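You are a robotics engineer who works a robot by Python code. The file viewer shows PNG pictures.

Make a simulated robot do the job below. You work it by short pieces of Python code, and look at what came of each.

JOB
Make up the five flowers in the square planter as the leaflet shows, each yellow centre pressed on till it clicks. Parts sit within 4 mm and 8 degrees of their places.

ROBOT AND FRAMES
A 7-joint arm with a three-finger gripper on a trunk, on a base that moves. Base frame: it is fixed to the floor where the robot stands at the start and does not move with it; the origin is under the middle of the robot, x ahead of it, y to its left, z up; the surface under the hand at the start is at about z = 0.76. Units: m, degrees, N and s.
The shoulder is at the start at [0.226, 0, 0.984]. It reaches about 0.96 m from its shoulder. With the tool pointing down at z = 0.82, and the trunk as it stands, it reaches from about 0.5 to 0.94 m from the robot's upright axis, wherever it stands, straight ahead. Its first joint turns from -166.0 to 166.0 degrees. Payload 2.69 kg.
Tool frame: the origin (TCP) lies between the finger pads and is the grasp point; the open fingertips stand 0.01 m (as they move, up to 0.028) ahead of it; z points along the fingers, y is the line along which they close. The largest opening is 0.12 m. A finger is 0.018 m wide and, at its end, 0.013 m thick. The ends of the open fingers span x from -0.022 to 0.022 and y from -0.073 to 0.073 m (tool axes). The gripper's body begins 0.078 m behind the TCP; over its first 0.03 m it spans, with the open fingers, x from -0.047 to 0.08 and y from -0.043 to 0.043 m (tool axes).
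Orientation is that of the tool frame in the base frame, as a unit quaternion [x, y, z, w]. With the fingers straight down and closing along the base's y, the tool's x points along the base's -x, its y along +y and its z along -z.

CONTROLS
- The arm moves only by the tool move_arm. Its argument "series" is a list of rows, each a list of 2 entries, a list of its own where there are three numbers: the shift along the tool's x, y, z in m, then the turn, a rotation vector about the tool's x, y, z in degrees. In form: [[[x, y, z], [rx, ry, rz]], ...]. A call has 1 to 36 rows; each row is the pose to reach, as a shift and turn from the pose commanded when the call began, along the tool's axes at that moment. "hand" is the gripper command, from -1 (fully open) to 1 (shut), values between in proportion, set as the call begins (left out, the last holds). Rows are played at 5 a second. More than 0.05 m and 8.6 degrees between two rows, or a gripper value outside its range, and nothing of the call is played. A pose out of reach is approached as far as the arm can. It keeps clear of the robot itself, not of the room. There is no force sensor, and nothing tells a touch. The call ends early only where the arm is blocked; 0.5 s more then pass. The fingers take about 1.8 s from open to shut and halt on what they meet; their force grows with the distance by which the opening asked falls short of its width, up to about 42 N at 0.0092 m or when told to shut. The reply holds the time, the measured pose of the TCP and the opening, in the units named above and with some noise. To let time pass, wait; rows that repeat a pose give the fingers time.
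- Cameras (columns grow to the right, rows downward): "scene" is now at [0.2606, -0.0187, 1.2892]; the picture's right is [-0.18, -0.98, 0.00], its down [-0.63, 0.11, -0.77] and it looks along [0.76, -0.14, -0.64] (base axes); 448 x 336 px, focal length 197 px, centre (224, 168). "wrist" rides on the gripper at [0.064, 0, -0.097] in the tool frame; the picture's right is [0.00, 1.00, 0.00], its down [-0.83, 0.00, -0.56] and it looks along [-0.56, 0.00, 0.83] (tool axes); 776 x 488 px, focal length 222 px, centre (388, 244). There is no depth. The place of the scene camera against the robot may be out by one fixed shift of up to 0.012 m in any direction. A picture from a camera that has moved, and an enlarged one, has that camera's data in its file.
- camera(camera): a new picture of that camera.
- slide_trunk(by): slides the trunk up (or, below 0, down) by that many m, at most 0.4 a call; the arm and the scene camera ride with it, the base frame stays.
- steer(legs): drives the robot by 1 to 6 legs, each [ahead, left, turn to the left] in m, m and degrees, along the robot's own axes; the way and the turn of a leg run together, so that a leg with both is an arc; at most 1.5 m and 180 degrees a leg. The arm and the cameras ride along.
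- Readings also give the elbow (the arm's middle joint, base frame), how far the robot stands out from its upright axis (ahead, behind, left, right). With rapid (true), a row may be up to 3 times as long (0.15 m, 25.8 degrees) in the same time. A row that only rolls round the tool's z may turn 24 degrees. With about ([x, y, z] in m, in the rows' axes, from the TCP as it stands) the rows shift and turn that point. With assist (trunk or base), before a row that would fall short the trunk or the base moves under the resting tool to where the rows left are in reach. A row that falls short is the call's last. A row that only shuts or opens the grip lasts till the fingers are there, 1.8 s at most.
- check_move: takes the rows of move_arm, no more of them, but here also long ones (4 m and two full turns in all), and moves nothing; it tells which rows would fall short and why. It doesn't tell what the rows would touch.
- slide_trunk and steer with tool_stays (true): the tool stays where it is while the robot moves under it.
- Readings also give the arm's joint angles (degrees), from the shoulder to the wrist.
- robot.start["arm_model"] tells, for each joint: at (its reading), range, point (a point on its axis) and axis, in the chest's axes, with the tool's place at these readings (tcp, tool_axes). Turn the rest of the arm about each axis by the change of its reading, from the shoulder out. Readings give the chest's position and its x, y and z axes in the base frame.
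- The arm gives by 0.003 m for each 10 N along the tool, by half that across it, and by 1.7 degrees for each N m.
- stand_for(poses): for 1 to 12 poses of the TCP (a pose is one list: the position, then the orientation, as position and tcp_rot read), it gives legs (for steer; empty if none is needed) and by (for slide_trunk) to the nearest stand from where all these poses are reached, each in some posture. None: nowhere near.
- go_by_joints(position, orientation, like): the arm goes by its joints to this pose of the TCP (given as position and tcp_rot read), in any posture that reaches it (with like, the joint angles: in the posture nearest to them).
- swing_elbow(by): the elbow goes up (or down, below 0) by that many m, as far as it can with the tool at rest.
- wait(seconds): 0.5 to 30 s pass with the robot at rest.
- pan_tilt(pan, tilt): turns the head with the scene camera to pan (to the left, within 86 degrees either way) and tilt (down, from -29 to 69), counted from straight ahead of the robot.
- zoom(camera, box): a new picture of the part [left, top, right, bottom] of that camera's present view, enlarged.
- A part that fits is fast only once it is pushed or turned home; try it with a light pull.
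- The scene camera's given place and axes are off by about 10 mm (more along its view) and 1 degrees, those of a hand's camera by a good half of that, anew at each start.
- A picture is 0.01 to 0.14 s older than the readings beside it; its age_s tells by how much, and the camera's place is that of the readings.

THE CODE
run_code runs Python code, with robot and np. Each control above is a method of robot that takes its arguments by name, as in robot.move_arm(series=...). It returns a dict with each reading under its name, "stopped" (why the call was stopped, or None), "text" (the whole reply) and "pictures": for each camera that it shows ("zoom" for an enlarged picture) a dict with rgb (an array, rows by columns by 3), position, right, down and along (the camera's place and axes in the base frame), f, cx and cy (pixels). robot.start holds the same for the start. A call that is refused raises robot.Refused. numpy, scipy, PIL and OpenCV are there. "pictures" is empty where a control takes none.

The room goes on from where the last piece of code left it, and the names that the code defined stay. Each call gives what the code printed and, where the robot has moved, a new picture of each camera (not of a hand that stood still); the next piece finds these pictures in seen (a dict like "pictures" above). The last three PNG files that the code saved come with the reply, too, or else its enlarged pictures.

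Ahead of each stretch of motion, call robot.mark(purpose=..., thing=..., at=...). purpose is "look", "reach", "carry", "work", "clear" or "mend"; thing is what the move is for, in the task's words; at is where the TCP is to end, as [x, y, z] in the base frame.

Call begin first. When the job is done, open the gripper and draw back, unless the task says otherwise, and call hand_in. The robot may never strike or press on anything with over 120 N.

Request:
begin()

```text
The code runs in /workdir/runs/start0.
time: 0.0
position: [0.526, -0.3083, 0.9698]
tcp_rot: [0.0, 1.0, 0.0, 0.0]
opening: 0.12
joint angles: [-10.9, 105.8, 67.5, 107.2, 67.5, 105.7, 77.4]
elbow: [0.573, 0.0322, 1.0959]
trunk travel left (down, up): [-0.561, 0.052]
robot x, y, heading: [-0.0015, 0.0009, 0.1]
stands out: [0.636, 0.306, 0.306, 0.391]
chest position: [0.1267, 0.0006, 0.9848]
chest axes: [[1.0, 0.0, 0.0], [0.0, 1.0, 0.0], [0.0, 0.0, 1.0]]
head pan, tilt: [-10.2, 39.4]
at 0 s; pictures: scene, wrist
```

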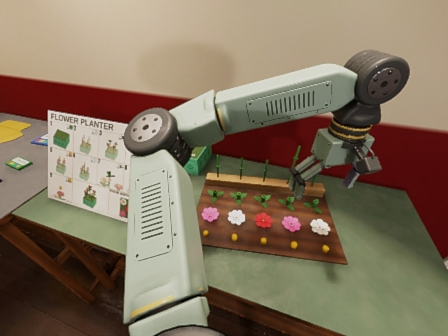

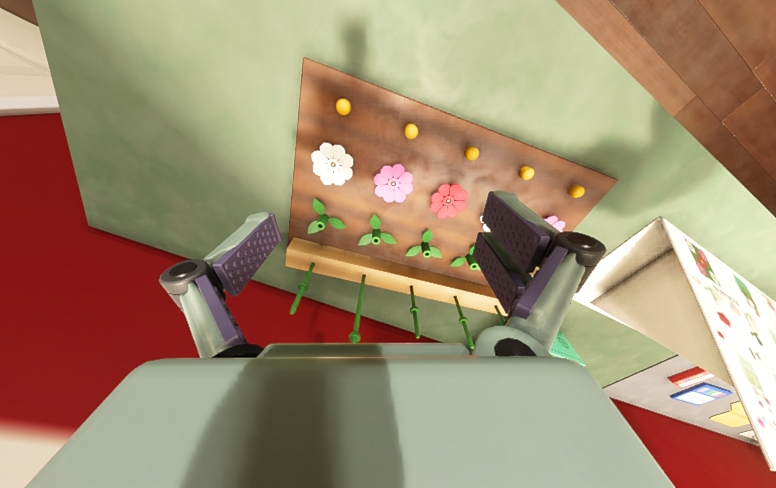

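```python
import json
from PIL import Image
def show(p, name, scale=1):
    im = Image.fromarray(p['rgb'].astype(np.uint8))
    if scale!=1: im = im.resize((int(im.width*scale), int(im.height*scale)), Image.LANCZOS)
    im.save(name)
print(robot.start.keys())
print(robot.start['text'])
print(robot.start['arm_model'])
for k,p in robot.start['pictures'].items():
    print(k, {a:b for a,b in p.items() if a!='rgb'})
r = robot.zoom(camera='scene', box=[40,105,140,225])
print(r['text']); 
z=r['pictures']['zoom']; print(z['rgb'].shape, {a:b for a,b in z.items() if a!='rgb'})
show(z,'leaf.png')
r = robot.zoom(camera='scene', box=[180,135,350,265])
show(r['pictures']['zoom'],'tray.png')
```

```text
dict_keys(['stopped', 'text', 'time', 'position', 'tcp_rot', 'opening', 'joint angles', 'elbow', 'trunk travel left (down, up)', 'robot x, y, heading', 'stands out', 'chest position', 'chest axes', 'head pan, tilt', 'pictures', 'arm_model'])
time: 0.0
position: [0.526, -0.3083, 0.9698]
tcp_rot: [0.0, 1.0, 0.0, 0.0]
opening: 0.12
joint angles: [-10.9, 105.8, 67.5, 107.2, 67.5, 105.7, 77.4]
elbow: [0.573, 0.0322, 1.0959]
trunk travel left (down, up): [-0.561, 0.052]
robot x, y, heading: [-0.0015, 0.0009, 0.1]
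stands out: [0.636, 0.306, 0.306, 0.391]
chest position: [0.1267, 0.0006, 0.9848]
chest axes: [[1.0, 0.0, 0.0], [0.0, 1.0, 0.0], [0.0, 0.0, 1.0]]
head pan, tilt: [-10.2, 39.4]
{'at': [-10.92, 105.79, 67.52, 107.21, 67.47, 105.7, 77.43], 'range': [[-164.0, 164.0], [-66.0, 124.0], [-147.0, 147.0], [2.0, 147.0], [-164.0, 164.0], [-115.0, 115.0], [-172.0, 172.0]], 'point': [[0.1, 0.0, 0.1], [0.1, 0.0, 0.0], [0.202, 0.0197, 0.0294], [0.4427, 0.0329, 0.1109], [0.4511, -0.0788, 0.1552], [0.3997, -0.3088, 0.2215], [0.3997, -0.3088, 0.1515]], 'axis': [[0.0, 0.0, -1.0], [0.1894, -0.9819, 0.0], [0.9448, 0.1823, 0.2721], [0.3193, -0.3279, -0.8891], [-0.21, -0.9394, 0.271], [0.9759, -0.2182, 0.0], [-0.0001, -0.0005, -1.0]], 'slides': [False, False, False, False, False, False, False], 'tcp': [0.3997, -0.3089, -0.0139], 'tool_axes': [[-1.0, 0.0006, 0.0001], [0.0006, 1.0, -0.0005], [-0.0001, -0.0005, -1.0]]}
scene {'position': array([ 0.2606, -0.0187,  1.2892]), 'right': array([-0.1763, -0.9843,  0.    ]), 'down': array([-0.6254,  0.112 , -0.7722]), 'along': array([ 0.7601, -0.1361, -0.6353]), 'f': 196.6, 'cx': 224.0, 'cy': 168.0, 'age_s': 0.026}
wrist {'position': array([ 0.4613, -0.309 ,  1.0667]), 'right': array([-4.2e-03,  1.0e+00, -1.0e-04]), 'down': array([0.831 , 0.0035, 0.5562]), 'along': array([ 0.5562,  0.0023, -0.831 ]), 'f': 222.1, 'cx': 388.0, 'cy': 244.0, 'age_s': 0.025}
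2.80 times; it has an f, cx and cy of its own
(336, 448, 3) {'position': array([ 0.2606, -0.0187,  1.2892]), 'right': array([-0.1763, -0.9843,  0.    ]), 'down': array([-0.6254,  0.112 , -0.7722]), 'along': array([ 0.7601, -0.1361, -0.6353]), 'f': 550.5, 'cx': 599.2, 'cy': 176.4, 'age_s': 0.026}
at 0 s; pictures: leaf.png, tray.png
```

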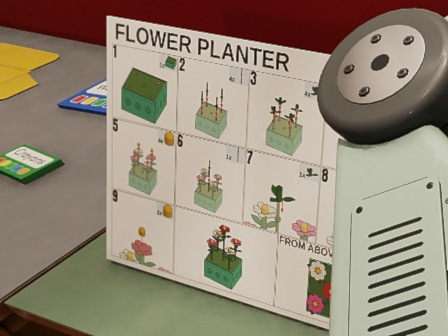

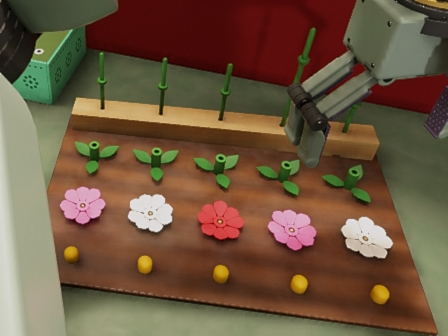

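```python
def zoom(cam, box, name=None, scale=2):
    r = robot.zoom(camera=cam, box=box)
    z=r['pictures']['zoom']
    if name: show(z,name,scale)
    return z
zoom('scene',[45,118,109,166],'a.png')
zoom('scene',[45,145,109,193],'b.png')
zoom('scene',[70,175,134,223],'c.png')
```

```text
at 0 s; pictures: a.png, b.png, c.png
```

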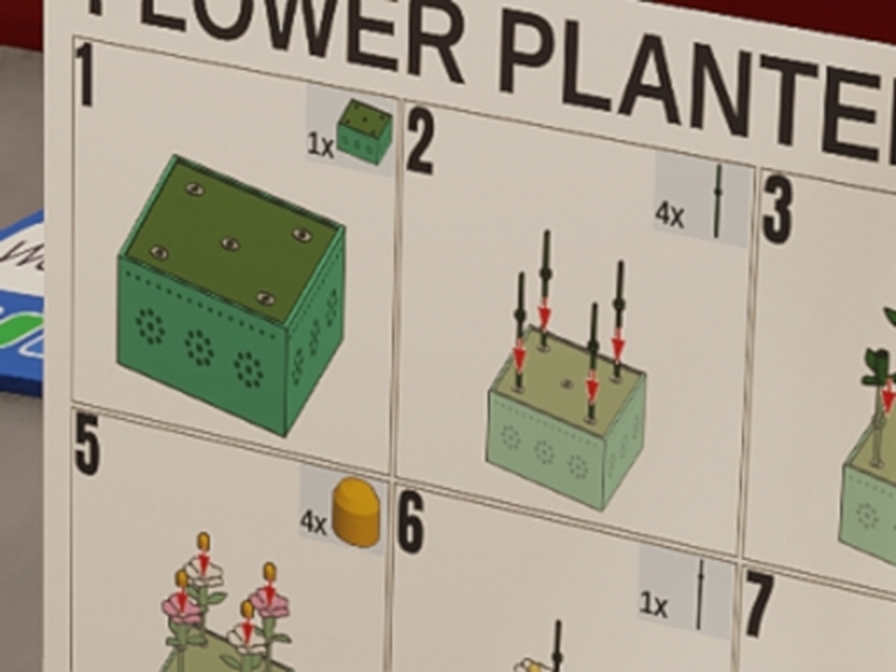

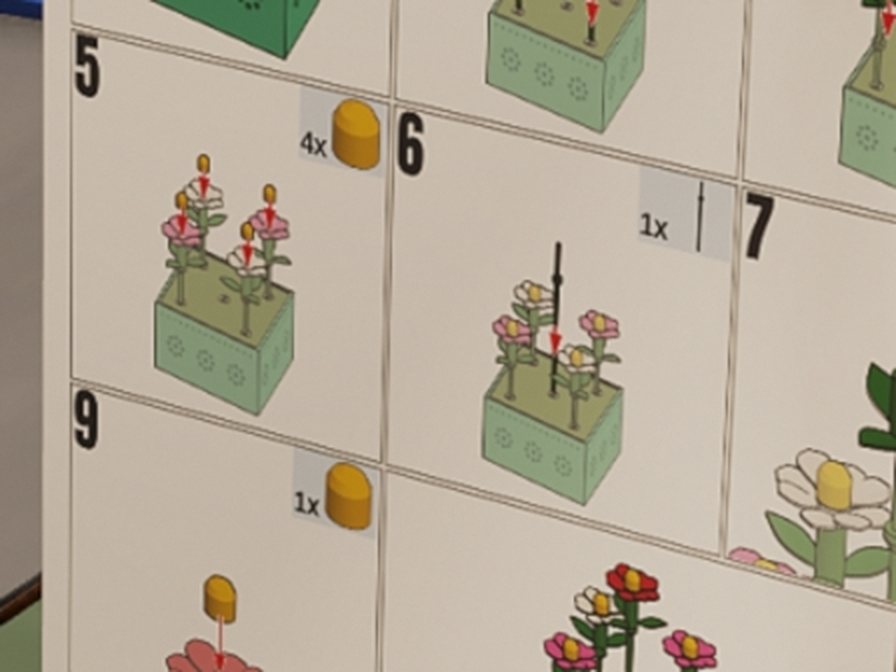

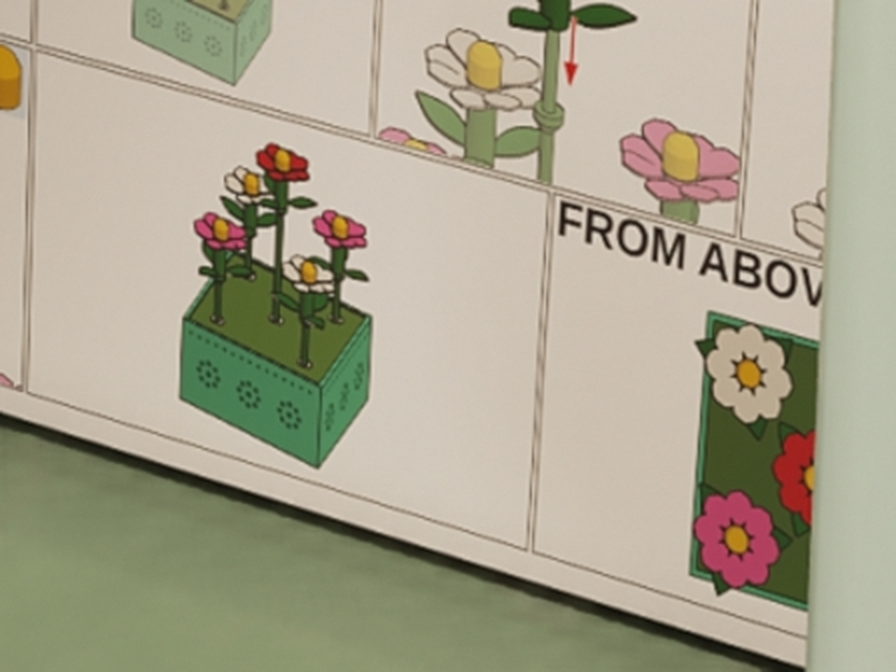

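```python
zoom('wrist',[280,170,440,350],'a.png',1.5)
zoom('wrist',[290,80,430,210],'b.png',1.5)
zoom('scene',[200,140,275,215],'c.png',2)
```

```text
at 0 s; pictures: a.png, b.png, c.png
```

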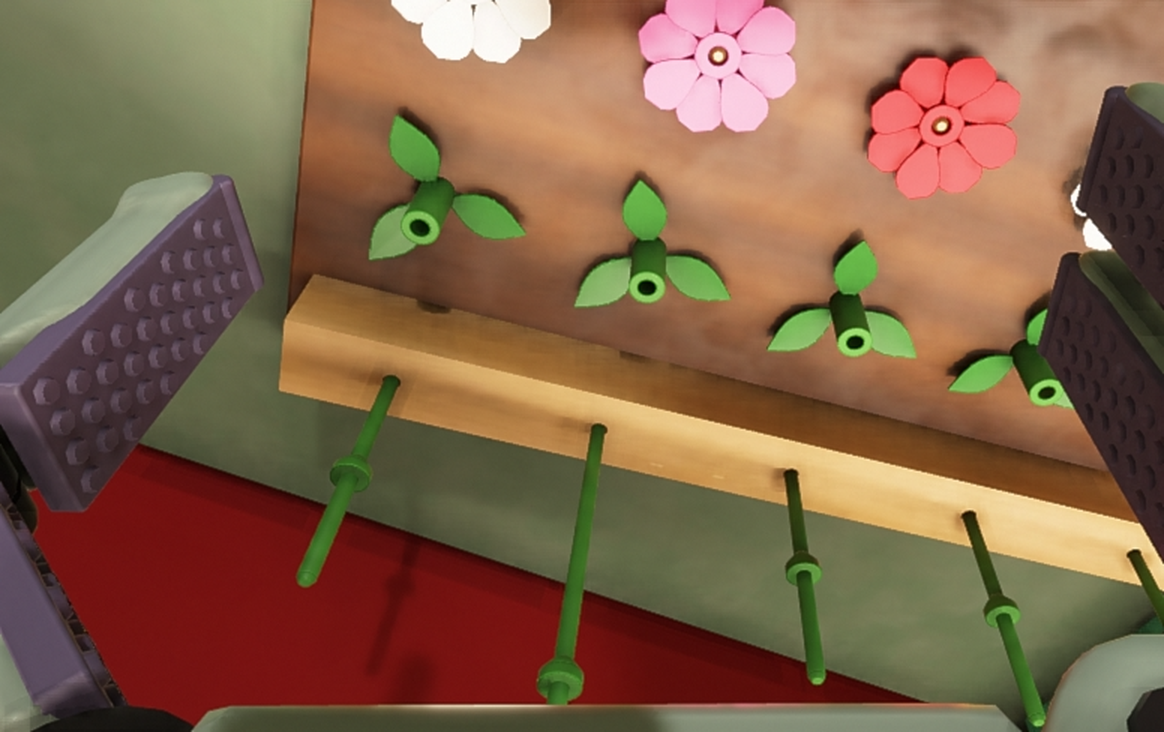

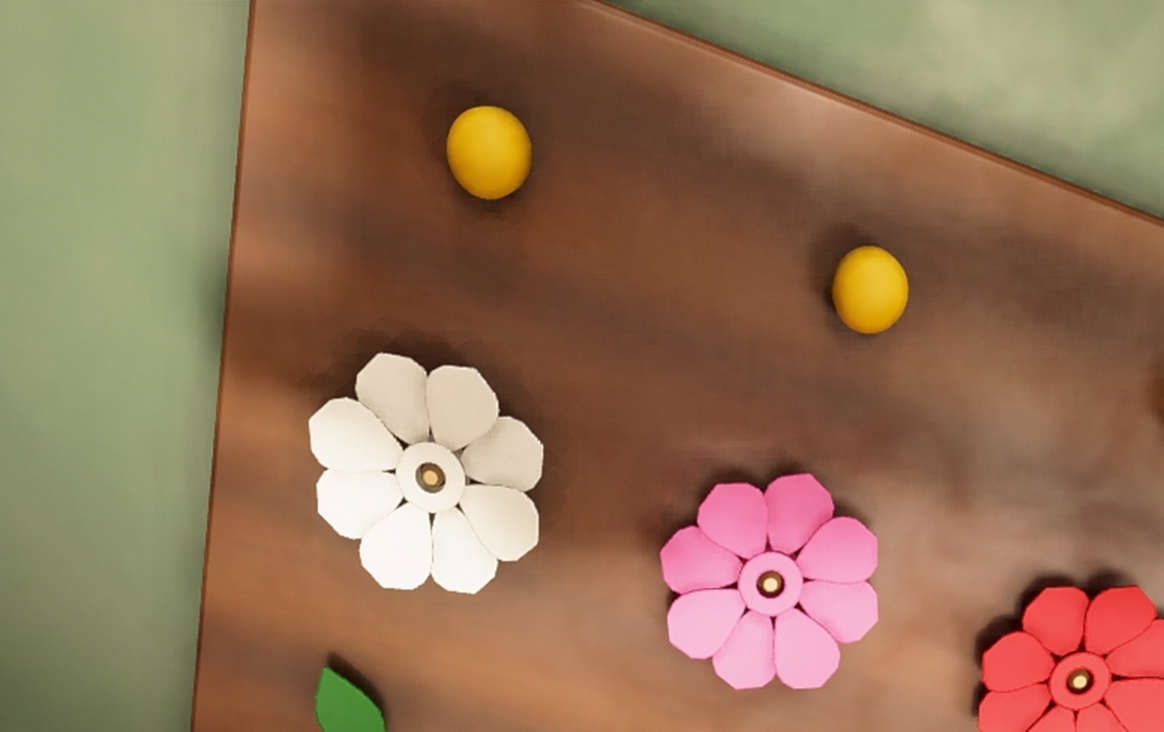

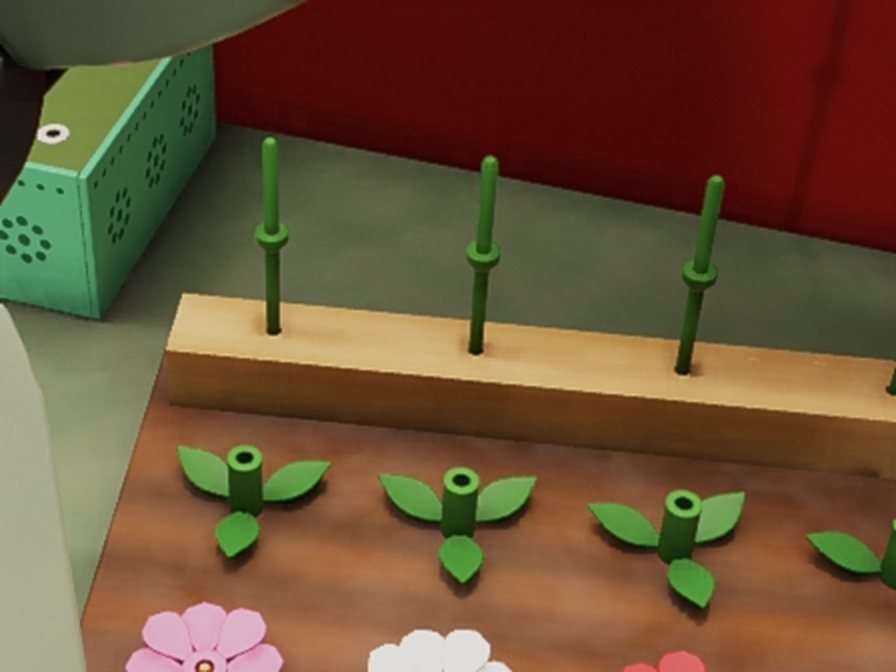

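```python
from scipy.spatial.transform import Rotation as Rot
import cv2
def ray(p,u,v):
    d = p['along'] + p['right']*(u-p['cx'])/p['f'] + p['down']*(v-p['cy'])/p['f']
    return np.array(p['position']), d/np.linalg.norm(d)
def proj(p,X):
    d=np.asarray(X)-p['position']
    z=d@p['along']
    return np.stack([p['cx']+p['f']*(d@p['right'])/z, p['cy']+p['f']*(d@p['down'])/z],-1)
def tri(rays):
    A=np.zeros((3,3));b=np.zeros(3)
    for o,d in rays:
        M=np.eye(3)-np.outer(d,d);A+=M;b+=M@o
    X=np.linalg.solve(A,b)
    res=[np.linalg.norm(np.cross(X-o,d)) for o,d in rays]
    return X,res
def onz(p,u,v,z):
    o,d=ray(p,u,v); return o+d*(z-o[2])/d[2]
S0=robot.start['pictures']['scene'];W0=robot.start['pictures']['wrist']
pairs={'cap5':((325.5,248.5),(343.5,107)),'cap4':((294.5,245),(411.3,131.3)),'cap3':((264,241),(472,153.5)),'cap2':((234.5,237.5),(527,173)),'cap1':((206,233.5),(577,191)),
'fl5':((320.5,227.5),(332.7,164.6)),'fl4':((291.5,224),(393.3,183.6)),'fl3':((263.5,220.5),(448.3,200.7)),
'traycorner':((347.5,264.5),(303.5,58))}
for k,(s,w) in pairs.items():
    X,res=tri([ray(S0,*s),ray(W0,*w)]);print(k,X.round(4),np.round(res,4))
zoom('wrist',[440,170,620,370],'a.png',1.5)
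zoom('wrist',[140,190,320,380],'b.png',1.5)
zoom('scene',[280,140,390,220],'c.png',2)
```

```text
cap5 [ 0.4799 -0.3535  0.7678] [0.0097 0.0097]
cap4 [ 0.5067 -0.2745  0.7599] [0.0099 0.0099]
cap3 [ 0.5342 -0.1923  0.7564] [0.0104 0.0104]
cap2 [ 0.5605 -0.109   0.755 ] [0.0106 0.0106]
cap1 [ 0.5867 -0.0266  0.7563] [0.0112 0.0112]
fl5 [ 0.5451 -0.3766  0.7649] [0.009 0.009]
fl4 [ 0.5749 -0.2967  0.7568] [0.0099 0.0099]
fl3 [ 0.6029 -0.2135  0.7545] [0.0107 0.0107]
traycorner [ 0.4346 -0.3922  0.7594] [0.0089 0.0089]
at 0 s; pictures: a.png, b.png, c.png
```

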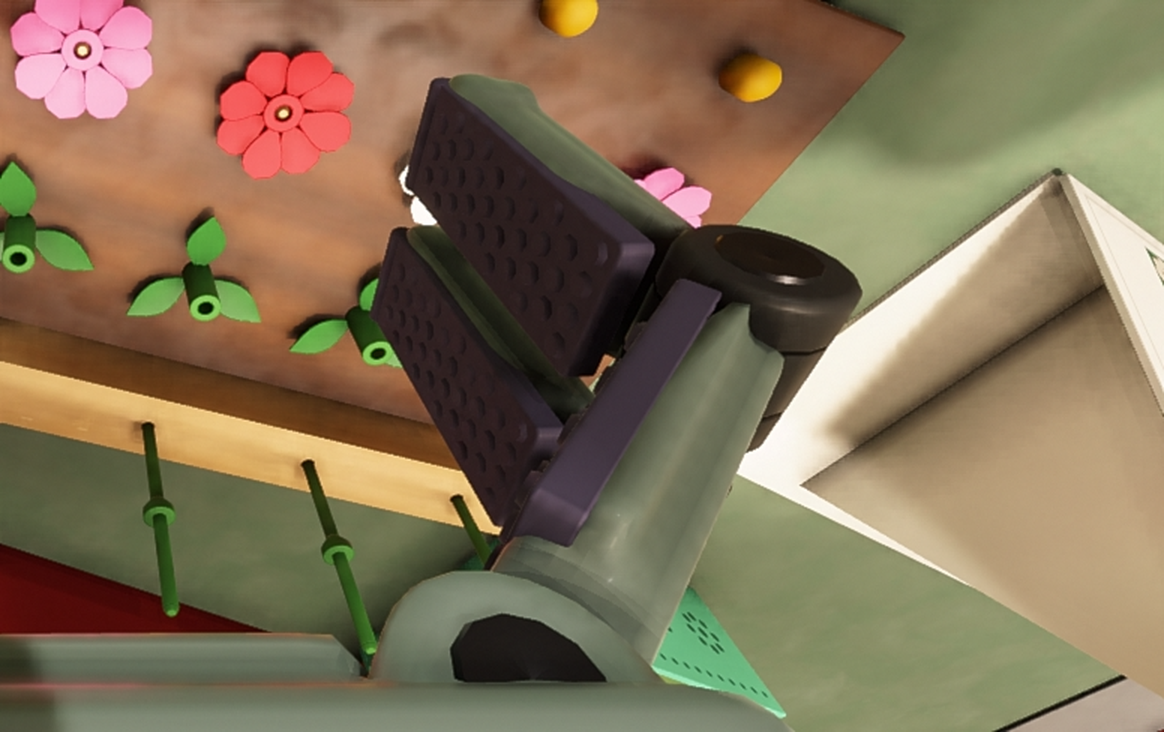

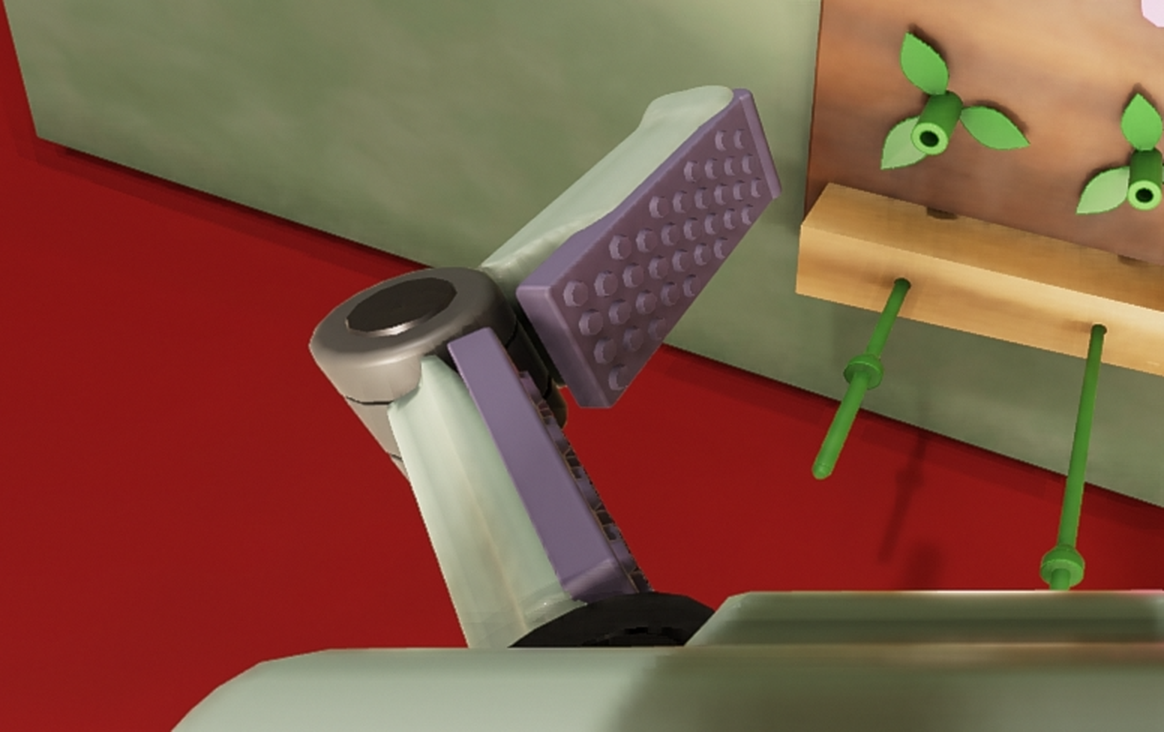

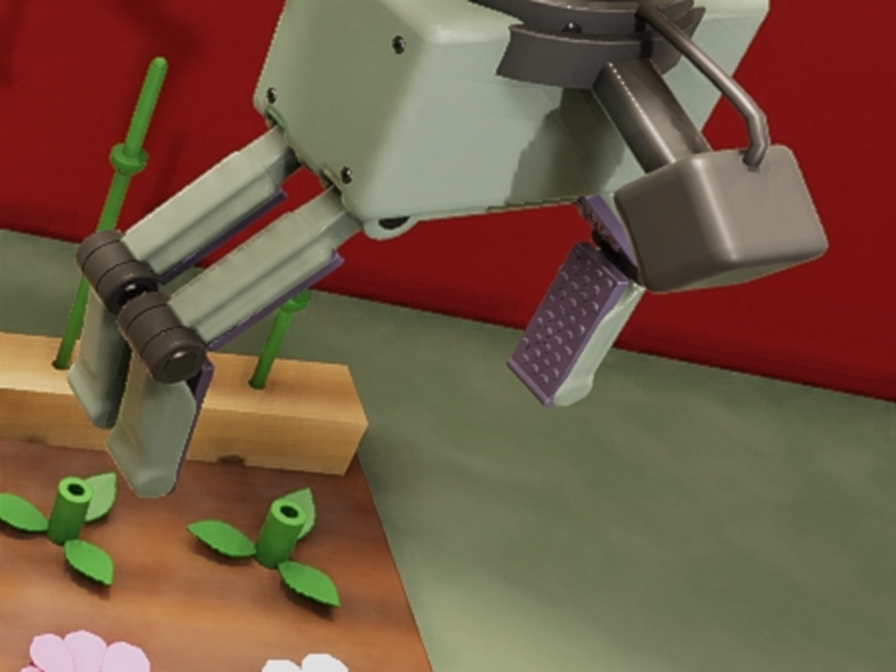

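```python
def pose_of(r):
    return np.array(r['position']), Rot.from_quat(r['tcp_rot'])
P0,R0=pose_of(robot.start)
def zpix(box,W,H,u,v,scale):
    pass
zA=zoom('wrist',[440,170,620,370]); zB=zoom('wrist',[140,190,320,380])
def on_tool_y(p,u,v,y,P,R):
    o,d=ray(p,u,v); o=R.inv().apply(o-P); d=R.inv().apply(d)
    return o+d*(y-o[1])/d[1]
for uv in [(432,80),(407,187),(392,232),(372,300),(622,240),(570,372),(535,432),(497,525)]:
    print(uv,on_tool_y(zA,uv[0]/1.5,uv[1]/1.5,0.06,P0,R0).round(4))
for uv in [(750,93),(781,192),(548,293),(609,405)]:
    print(uv,on_tool_y(zB,uv[0]/1.5,uv[1]/1.5,-0.06,P0,R0).round(4))
zC=zoom('wrist',[280,170,440,350])
for n,uv,z in [('base5',(392,380),0.79),('base4',(598,428),0.79),('base3',(791,472),0.79),('base2',(969,514),.79),('base1',(1134,553),.79),('leaf5',(421,226),.785),('leaf4',(647,287),.785),('leaf3',(854,341),.785)]:
    print(n,onz(zC,uv[0]/1.5,uv[1]/1.5,z).round(4))
# planter rough from scene
for uv in [(208.3,166.5),(218,151)]:
    print(onz(S0,*uv,0.76).round(3))
for uv in [(48,197),(126,222)]:
    print('leaflet',onz(S0,*uv,0.76).round(3))
print(onz(W0,662,217,0.76),onz(W0,577,293,0.76))
```

```text
(432, 80) [0.0169 0.06   0.031 ]
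(407, 187) [-0.0021  0.06    0.0297]
(392, 232) [-0.0119  0.06    0.0308]
(372, 300) [-0.0278  0.06    0.0315]
(622, 240) [ 0.0188  0.06   -0.022 ]
(570, 372) [ 0.0011  0.06   -0.0232]
(535, 432) [-0.0099  0.06   -0.022 ]
(497, 525) [-0.0271  0.06   -0.0228]
(750, 93) [ 0.0131 -0.06    0.0078]
(781, 192) [-0.0028 -0.06    0.0078]
(548, 293) [ 0.0138 -0.06   -0.0354]
(609, 405) [-0.0011 -0.06   -0.0353]
base5 [ 0.6843 -0.4271  0.79  ]
base4 [ 0.7089 -0.3478  0.79  ]
base3 [ 0.7332 -0.2677  0.79  ]
base2 [ 0.7582 -0.1882  0.79  ]
base1 [ 0.7831 -0.1091  0.79  ]
leaf5 [ 0.6182 -0.4061  0.785 ]
leaf4 [ 0.6437 -0.3264  0.785 ]
leaf3 [ 0.6682 -0.247   0.785 ]
[ 0.916 -0.068  0.76 ]
[ 1.023 -0.126  0.76 ]
leaflet [0.844 0.519 0.76 ]
leaflet [0.683 0.222 0.76 ]
[0.61486399 0.11263985 0.76      ] [0.77994403 0.06076735 0.76      ]
at 0 s; pictures: 013_zoom.png, 014_zoom.png, 015_zoom.png
```

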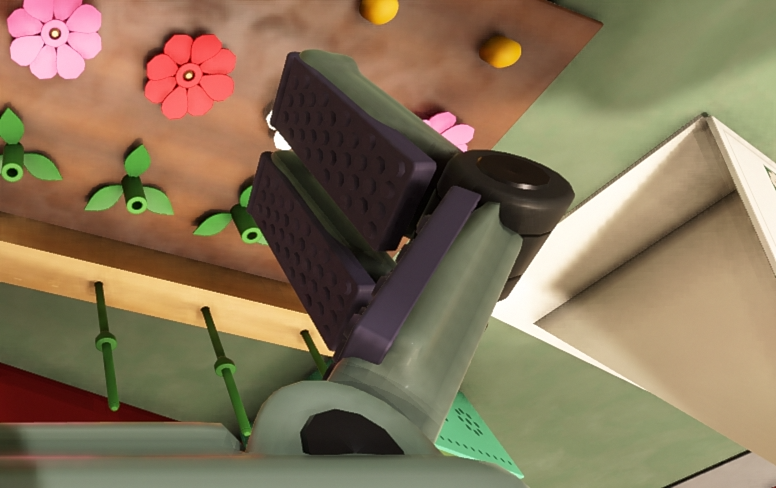

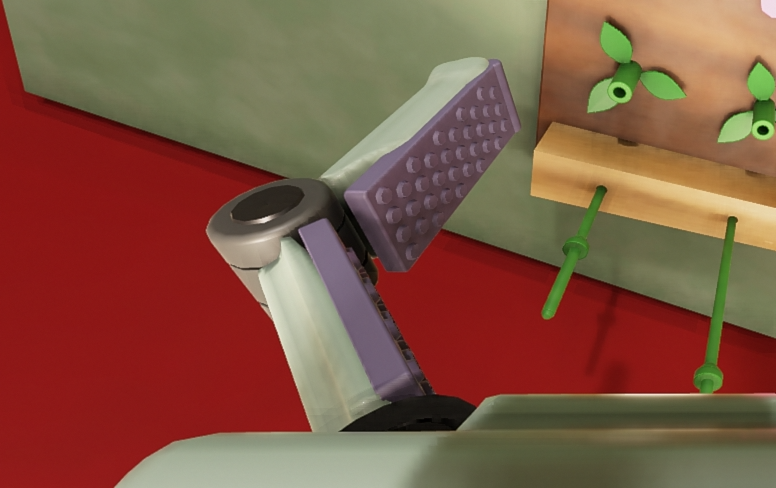

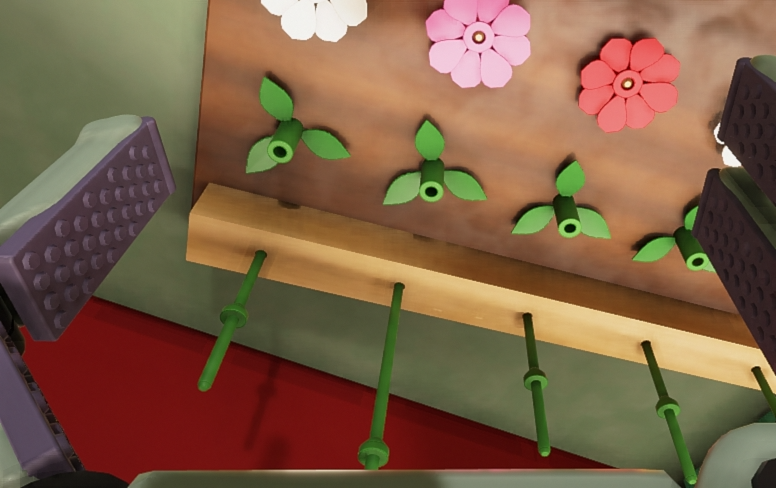

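```python
zoom('wrist',[640,205,776,345],'a.png',1.5)
zoom('wrist',[680,290,776,480],'b.png',1.5)
zoom('scene',[170,130,230,180],'c.png',2)
for uv in [(15,215),(126,253),(210,284),(370,336),(405,190),(448,285),(250,160)]:
    print('table',uv,onz(S0,*uv,0.755).round(3))
for uv in [(557,0),(776,220),(88,226),(33,0)]:
    print('tableW',uv,onz(W0,*uv,0.755).round(3))
```

```text
table (15, 215) [0.781 0.592 0.755]
table (126, 253) [0.579 0.203 0.755]
table (210, 284) [ 0.458 -0.019  0.755]
table (370, 336) [ 0.3   -0.337  0.755]
table (405, 190) [ 0.651 -0.781  0.755]
table (448, 285) [ 0.352 -0.6    0.755]
table (250, 160) [ 0.935 -0.258  0.755]
tableW (557, 0) [ 0.384 -0.145  0.755]
tableW (776, 220) [0.622 0.303 0.755]
tableW (88, 226) [ 0.637 -0.789  0.755]
tableW (33, 0) [ 0.386 -0.655  0.755]
at 0 s; pictures: a.png, b.png, c.png
```

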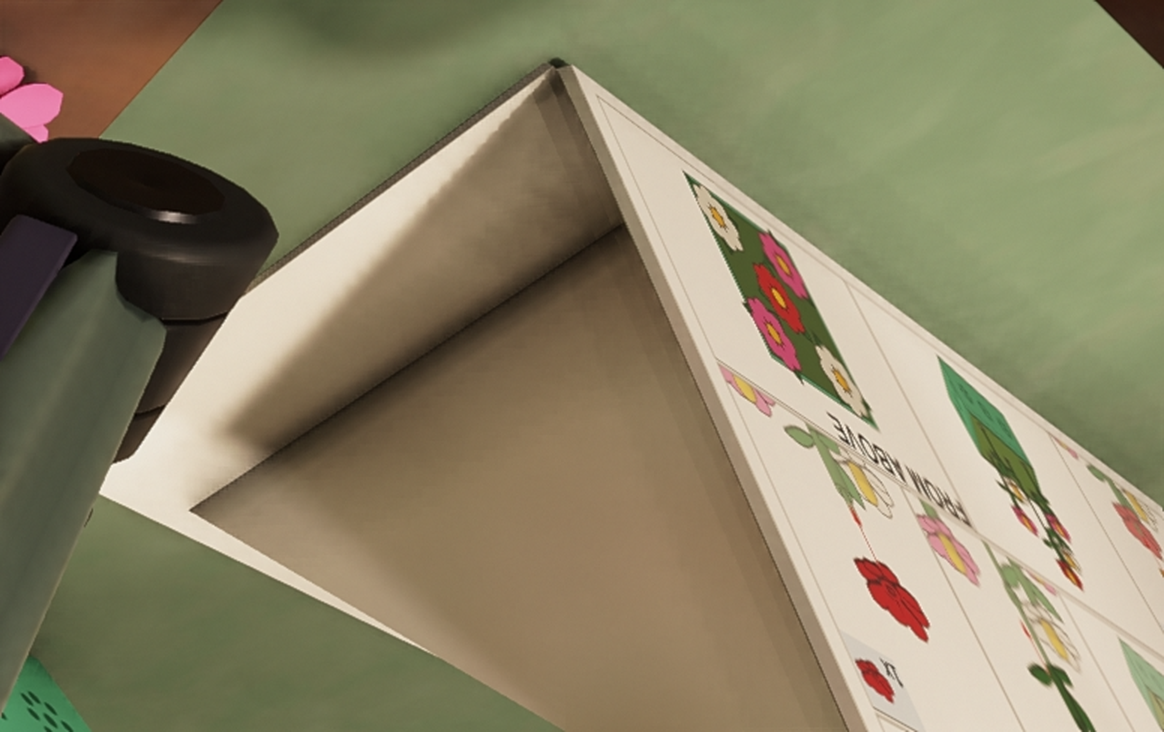

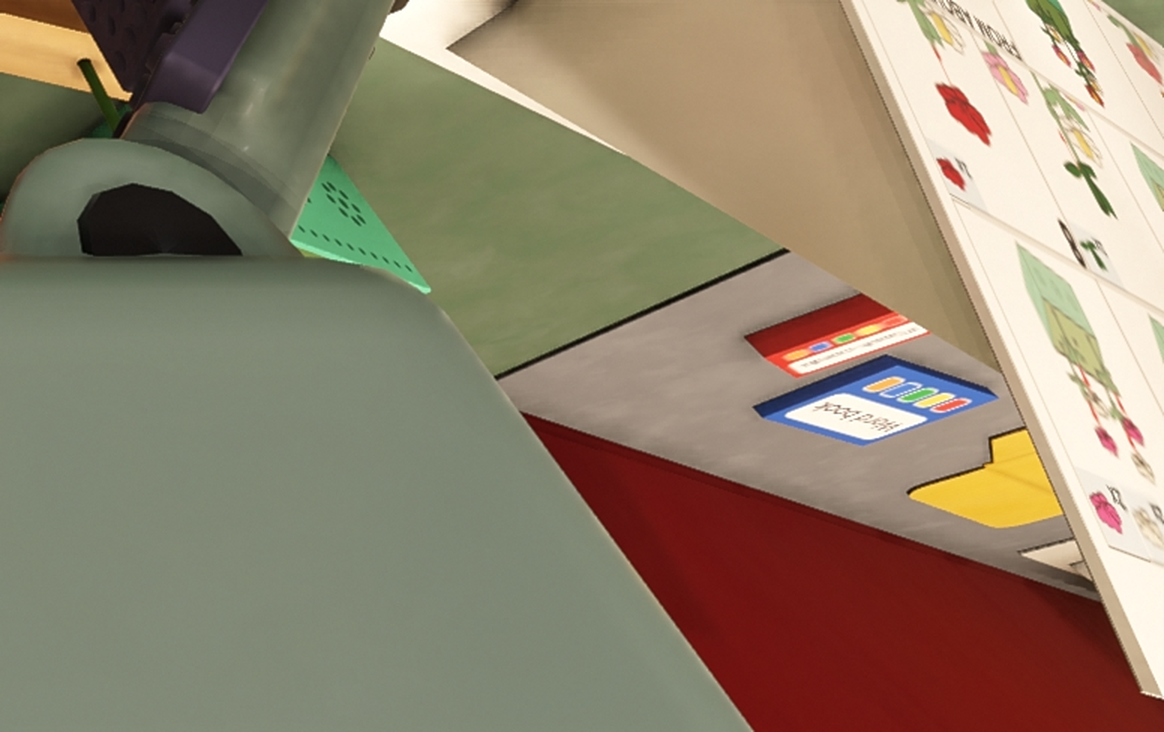

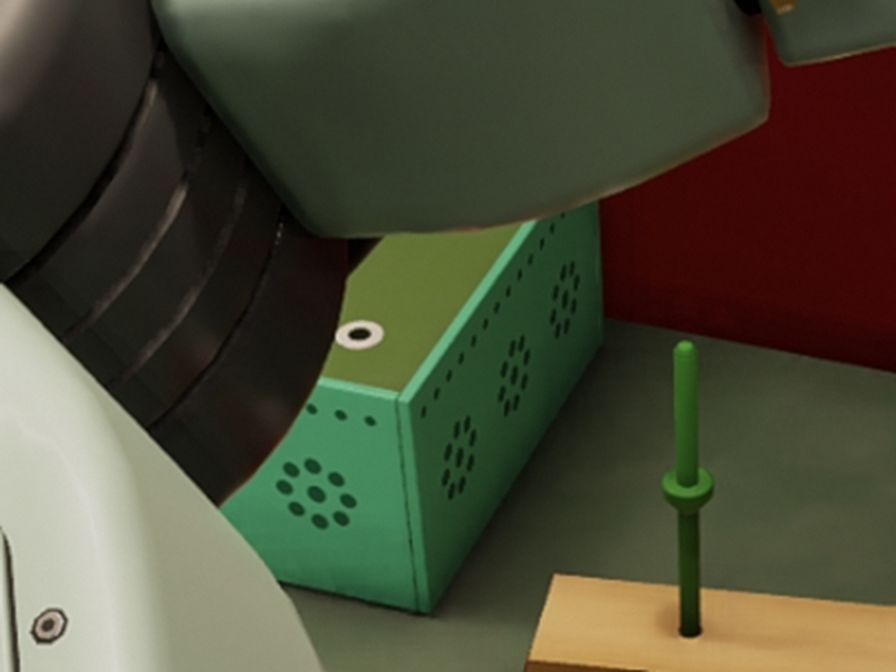

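```python
rs=[robot.camera(camera='wrist') for i in range(6)]
print(rs[0].keys()); print(rs[0]['text'])
for r in rs:
    p=r['pictures']['wrist']; print(r.get('position'), r.get('tcp_rot'), p['position'],p['right'],p['along'])
from scipy.optimize import least_squares
# nominal camera in tool frame
Rn=np.array([[0,1,0],[-0.831,0,-0.5562],[-0.5562,0,0.831]]).T  # columns right, down, along
tn=np.array([0.064,0,-0.097])
def nrm(p,u,v): return np.array([(u-p['cx'])/p['f'],(v-p['cy'])/p['f']])
obs=[(zA,(432,80),(0.022,0.06,'t')),(zA,(407,187),(0.004,0.06,'t')),(zA,(392,232),(-0.004,0.06,'t')),(zA,(372,300),(-0.022,0.06,'t')),
(zA,(622,240),(0.022,0.06,'r')),(zA,(570,372),(0.004,0.06,'r')),(zA,(535,432),(-0.004,0.06,'r')),(zA,(497,525),(-0.022,0.06,'r')),
(zB,(750,93),(0.009,-0.06,'t')),(zB,(781,192),(-0.009,-0.06,'t')),(zB,(548,293),(0.009,-0.06,'r')),(zB,(609,405),(-0.009,-0.06,'r'))]
def f(x):
    R=Rn@Rot.from_rotvec(x[3:6]).as_matrix(); t=tn+x[:3]; out=[]
    for p,uv,X in obs:
        Xw=np.array([X[0],X[1],x[6] if X[2]=='t' else x[7]])
        c=R.T@(Xw-t); out+=list((c[:2]/c[2]-nrm(p,uv[0]/1.5,uv[1]/1.5))*222)
    out+=list(x[:3]/0.005)+list(x[3:6]/0.01)+[(x[6]-0.01)/0.002]
    return np.array(out)
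s=least_squares(f,np.r_[np.zeros(6),0.01,-0.03]);print(s.x[:3].round(4),np.degrees(s.x[3:6]).round(2),s.x[6:],s.fun.round(1))
zP=zoom('scene',[170,130,230,180])
for n,uv,z in [('FRbot',(428,612),.755),('BRbot',(603,345),.755),('FRtop',(403,398),.84),('hole',(359,334),.84),('stem1',(690,632),.79)]:
    print(n,onz(zP,uv[0]/2,uv[1]/2,z).round(3))
```

```text
dict_keys(['stopped', 'text', 'taken', 'pictures'])
taken
None None [ 0.4613 -0.309   1.0667] [-4.2e-03  1.0e+00 -1.0e-04] [ 0.5562  0.0023 -0.831 ]
None None [ 0.4613 -0.309   1.0667] [-4.2e-03  1.0e+00 -1.0e-04] [ 0.5562  0.0023 -0.831 ]
None None [ 0.4613 -0.309   1.0667] [-4.2e-03  1.0e+00 -1.0e-04] [ 0.5562  0.0023 -0.831 ]
None None [ 0.4613 -0.309   1.0667] [-4.2e-03  1.0e+00 -1.0e-04] [ 0.5562  0.0023 -0.831 ]
None None [ 0.4613 -0.309   1.0667] [-4.2e-03  1.0e+00 -1.0e-04] [ 0.5562  0.0023 -0.831 ]
None None [ 0.4613 -0.309   1.0667] [-4.2e-03  1.0e+00 -1.0e-04] [ 0.5562  0.0023 -0.831 ]
[-0.0008  0.0037 -0.0074] [0.57 0.62 0.28] [ 0.0111818  -0.03598454] [ 0.8 -1.9 -0.2 -1.3  0.8 -1.7 -0.   3.8  0.3 -0.8 -2.3  1.2  0.9 -0.8
 -1.1  1.7 -0.7 -1.5 -0.5 -0.2  0.4 -1.1  1.6  2.5 -0.2  0.7 -1.5  1.
  1.1  0.5  0.6]
FRbot [ 0.87  -0.022  0.755]
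BRbot [ 0.998 -0.092  0.755]
FRtop [ 0.866 -0.022  0.84 ]
hole [ 0.899 -0.011  0.84 ]
stem1 [ 0.809 -0.094  0.79 ]
at 0 s; pictures: 025_zoom.png
```

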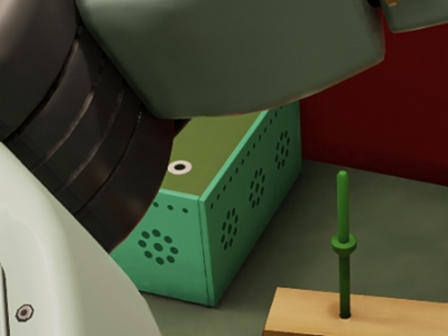

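```python
zL=zoom('wrist',[680,290,776,480]); zL2=zoom('wrist',[640,205,776,345])
# leaflet: bottom edge
a=onz(zL2,568/1.5,66/1.5,0.76); b=onz(zL2,1163/1.5,505/1.5,0.76); c=onz(zL,382/1.5,36/1.5,0.76)
print('front right',a,'along',b,'back right',c, np.degrees(np.arctan2(*(b-a)[[0,1]])))
# ridge end lies in the vertical plane through a and c
n=np.cross(c-a,[0,0,1]); o,d=ray(zL,1143/1.5,694/1.5); print('ridge end',o+d*((a-o)@n)/(d@n))
# scene: left edge
for uv in [(48.5,111),(126,124)]:
    o,d=ray(S0,*uv)
    print([ (o+d*(z-o[2])/d[2]).round(3) for z in (1.0,1.03,1.06)])
zoom('scene',[330,160,448,250],'a.png',2)
zoom('wrist',[0,100,260,400],'b.png',1.5)
zoom('scene',[0,60,224,228],'c.png',2)
```

```text
front right [0.61595006 0.11341514 0.76      ] along [0.80256702 0.47201975 0.76      ] back right [0.79773445 0.06125994 0.76      ] 27.49235880411408
ridge end [0.76724579 0.07000735 1.00858613]
[array([1.033, 0.48 , 1.   ]), array([0.953, 0.429, 1.03 ]), array([0.873, 0.377, 1.06 ])]
[array([0.878, 0.187, 1.   ]), array([0.814, 0.166, 1.03 ]), array([0.75 , 0.145, 1.06 ])]
at 0 s; pictures: a.png, b.png, c.png
```

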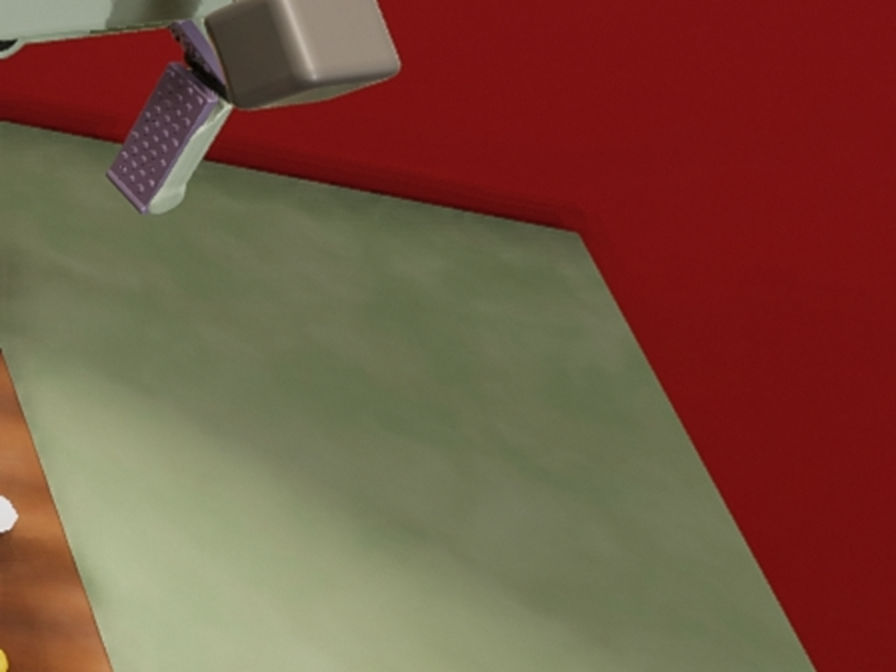

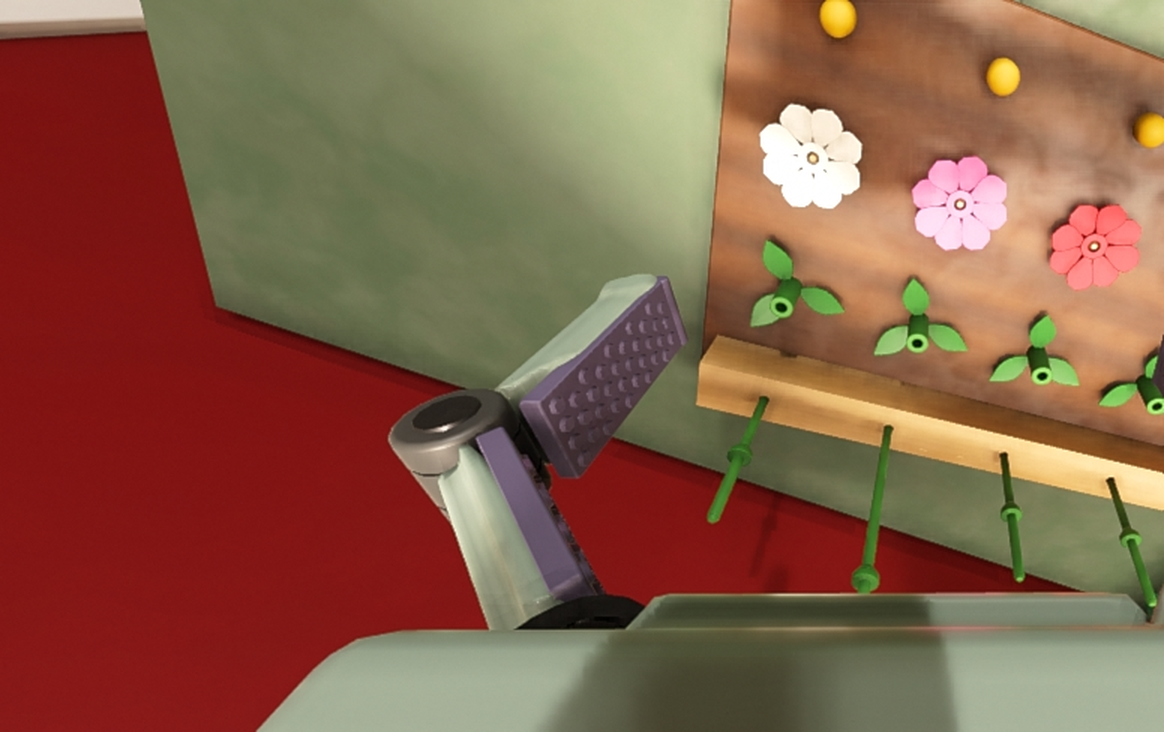

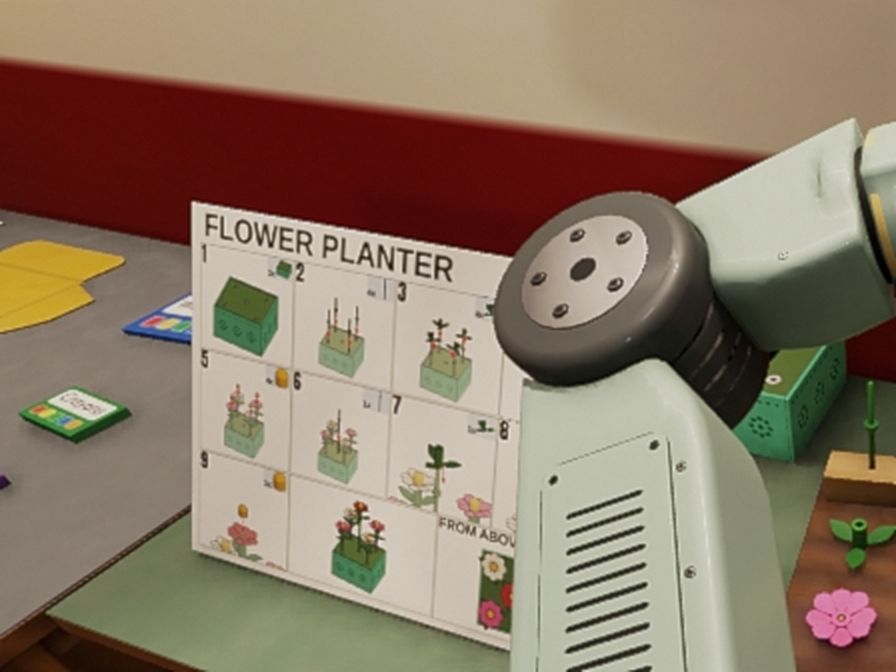

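```python
AM=robot.start['arm_model']
def fk(q,chest=np.array(robot.start['chest position']),Rc=np.eye(3)):
    R=np.eye(3);t=np.zeros(3);pts=[]
    for i in range(7):
        ax=np.array(AM['axis'][i]);ax=ax/np.linalg.norm(ax);p=np.array(AM['point'][i])
        pts.append(R@p+t)
        Ri=Rot.from_rotvec(ax*np.radians(q[i]-AM['at'][i])).as_matrix()
        t=t+R@(p-Ri@p);R=R@Ri
    tcp=R@np.array(AM['tcp'])+t; Rt=R@np.array(AM['tool_axes']).T
    return Rc@tcp+chest, Rc@Rt, np.array(pts)@Rc.T+chest
TA=np.radians(-27.5); nT=np.array([np.cos(TA),np.sin(TA),0]); lT=np.array([-np.sin(TA),np.cos(TA),0])
def T(n,l,z): return nT*n+lT*l+np.array([0,0,z])
def toT(X): return np.array([X@nT,X@lT,X[2]])
Rdown=Rot.from_quat([0,1,0,0])
def ori(yaw,tilt=0):
    # yaw: heading of the hand (camera on the robot's side); tilt: fingers lean forward
    return Rot.from_euler('z',yaw,degrees=True)*Rot.from_euler('y',-tilt,degrees=True)*Rdown
print(ori(0,30).as_matrix().round(2))
def pz(X,R): return list(map(float,X))+list(map(float,R.as_quat()))
poses=[pz(T(0.892,0.472,0.99),ori(-20)),pz(T(0.844,0.424,1.04),ori(-20)),pz(T(0.892,0.472,0.90),ori(-20)),
 pz([0.58,-0.035,0.79],ori(-17)),pz([0.555,-0.113,0.79],ori(-17)),pz([0.48,-0.353,0.79],ori(-17)),pz([0.684,-0.427,0.87],ori(-17,30))]
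r=robot.stand_for(poses=poses);print(r)
for p in poses: print(np.round(p[:3],3))
```

```text
[[-0.87  0.    0.5 ]
 [ 0.    1.    0.  ]
 [-0.5   0.   -0.87]]
{'stopped': None, 'text': 'legs: [[0.3, 0.3, 0.0], [0.0, 0.0, -15.0]]\nby: 0.0', 'legs': [[0.3, 0.3, 0.0], [0.0, 0.0, -15.0]], 'by': 0.0, 'pictures': {}}
[1.009 0.007 0.99 ]
[ 0.944 -0.014  1.04 ]
[1.009 0.007 0.9  ]
[ 0.58  -0.035  0.79 ]
[ 0.555 -0.113  0.79 ]
[ 0.48  -0.353  0.79 ]
[ 0.684 -0.427  0.87 ]
at 0 s; pictures: scene, wrist
```

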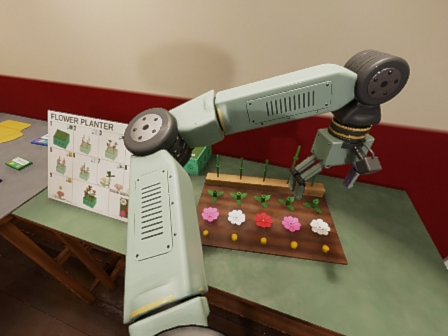

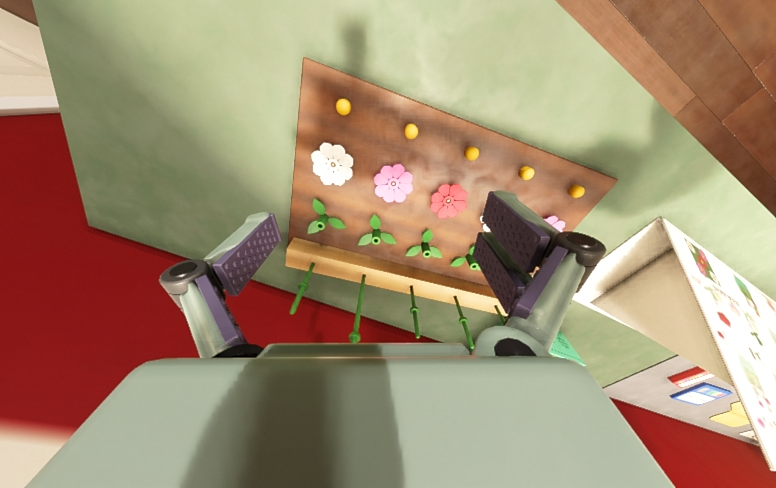

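```python
def row_to(P,R,X,RX):
    return [list(map(float,R.inv().apply(np.array(X)-P))), list(map(float,np.degrees((R.inv()*RX).as_rotvec())))]
for X in [(0.50,0,0.785),(0.48,0,0.785),(0.46,0,0.785),(0.44,0,0.785),(0.42,0,0.785),(0.86,0,0.99),(0.88,0,0.99),(0.90,0,0.99),(0.84,0,1.05),(0.86,0,1.05)]:
    r=robot.check_move(series=[row_to(P0,R0,X,ori(0))]); print(X,r['text'].replace('\n',' | '))
```

```text
(0.5, 0, 0.785) every row is in reach
(0.48, 0, 0.785) would fall short: row 1 (row 1: joint 4 at its end (1 is at the shoulder); short by 0.056 m and 0.0 degrees; the last pose is in reach with the trunk moved by -0.1 m; with assist the robot looks for a place from which the rows are in reach)
(0.46, 0, 0.785) would fall short: row 1 (row 1: joint 4 at its end (1 is at the shoulder); short by 0.089 m and 0.0 degrees; the last pose is in reach with the trunk moved by -0.15 m; with assist the robot looks for a place from which the rows are in reach)
(0.44, 0, 0.785) would fall short: row 1 (row 1: joint 4 at its end (1 is at the shoulder); short by 0.11 m and 0.0 degrees; the last pose is in reach with the trunk moved by -0.15 m; with assist the robot looks for a place from which the rows are in reach)
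(0.42, 0, 0.785) would fall short: row 1 (row 1: joint 4 at its end (1 is at the shoulder); short by 0.129 m and 0.0 degrees; the last pose is in reach with the trunk moved by -0.2 m; with assist the robot looks for a place from which the rows are in reach)
(0.86, 0, 0.99) every row is in reach
(0.88, 0, 0.99) every row is in reach
(0.9, 0, 0.99) every row is in reach
(0.84, 0, 1.05) every row is in reach
(0.86, 0, 1.05) every row is in reach
at 0 s; pictures: scene, wrist
```

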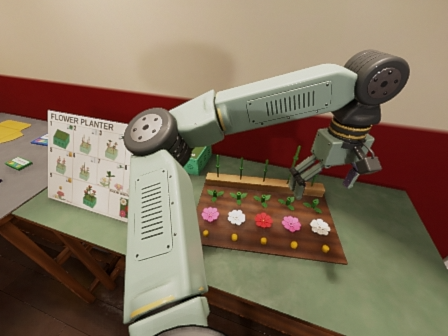

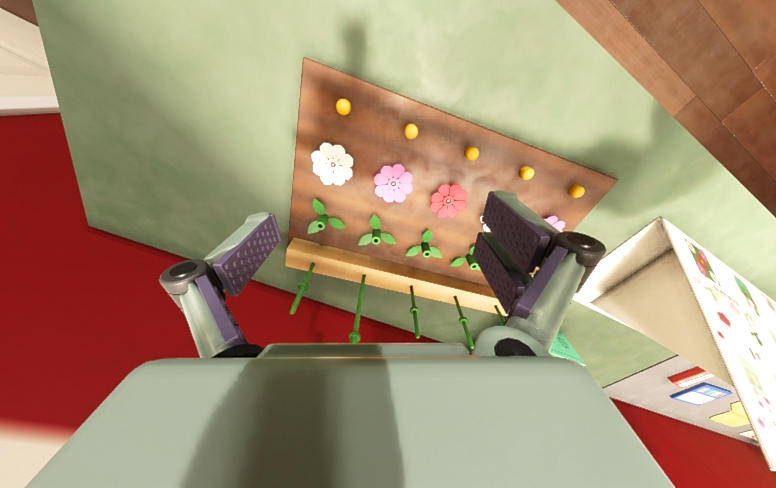

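```python
for z in (0.83,0.84,0.85): print(z,'FL top',toT(onz(zL,431/1.5,293/1.5,z)).round(3))
print('FR',toT(np.array([0.87,-0.022,.755])),'stem1 scene',toT(np.array([0.809,-0.094,0.79])),'stem1 wrist',toT(np.array([0.7831,-0.1091,0.79])))
print(T(0.0595,0.1356,0))
```

```text
0.83 FL top [0.769 0.506 0.83 ]
0.84 FL top [0.76  0.482 0.84 ]
0.85 FL top [0.751 0.458 0.85 ]
FR [0.78185789 0.38220706 0.755     ] stem1 scene [0.76099613 0.29017561 0.79      ] stem1 wrist [0.74499496 0.26482246 0.79      ]
[0.11539026 0.09280463 0.        ]
at 0 s; pictures: none, as the robot has not moved
```

```python
robot.mark(purpose='reach',thing='first short stem',at=[0.645,-0.21,1.02])
r=robot.slide_trunk(by=0.045);print(r['text'])
r=robot.steer(legs=[[0.118,0.095,0]]);print(r['text'])
last=r
```

```text
time: 1.2
position: [0.5262, -0.3087, 1.0148]
tcp_rot: [0.0, 1.0, 0.0, 0.0]
opening: 0.12
joint angles: [-10.9, 106.0, 67.5, 107.0, 67.3, 105.8, 77.5]
elbow: [0.5673, 0.0344, 1.1397]
trunk travel left (down, up): [-0.606, 0.007]
robot x, y, heading: [-0.0015, 0.0009, 0.1]
stands out: [0.636, 0.306, 0.306, 0.391]
chest position: [0.1258, 0.0, 1.0274]
chest axes: [[1.0, 0.0, -0.0001], [0.0, 1.0, 0.0], [0.0001, 0.0, 1.0]]
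head pan, tilt: [-10.2, 39.4]
time: 2.9
position: [0.645, -0.2136, 1.0158]
tcp_rot: [0.001, 1.0, 0.0, 0.0]
opening: 0.12
joint angles: [-10.9, 106.0, 67.4, 107.0, 67.3, 105.8, 77.5]
elbow: [0.6875, 0.1265, 1.1409]
trunk travel left (down, up): [-0.604, 0.009]
robot x, y, heading: [0.1175, 0.0938, 0.1]
stands out: [0.636, 0.306, 0.306, 0.391]
chest position: [0.2447, 0.0935, 1.0276]
chest axes: [[1.0, -0.0014, -0.0001], [0.0014, 1.0, -0.0001], [0.0001, 0.0001, 1.0]]
head pan, tilt: [-10.2, 39.4]
at 3 s; pictures: scene, wrist
```

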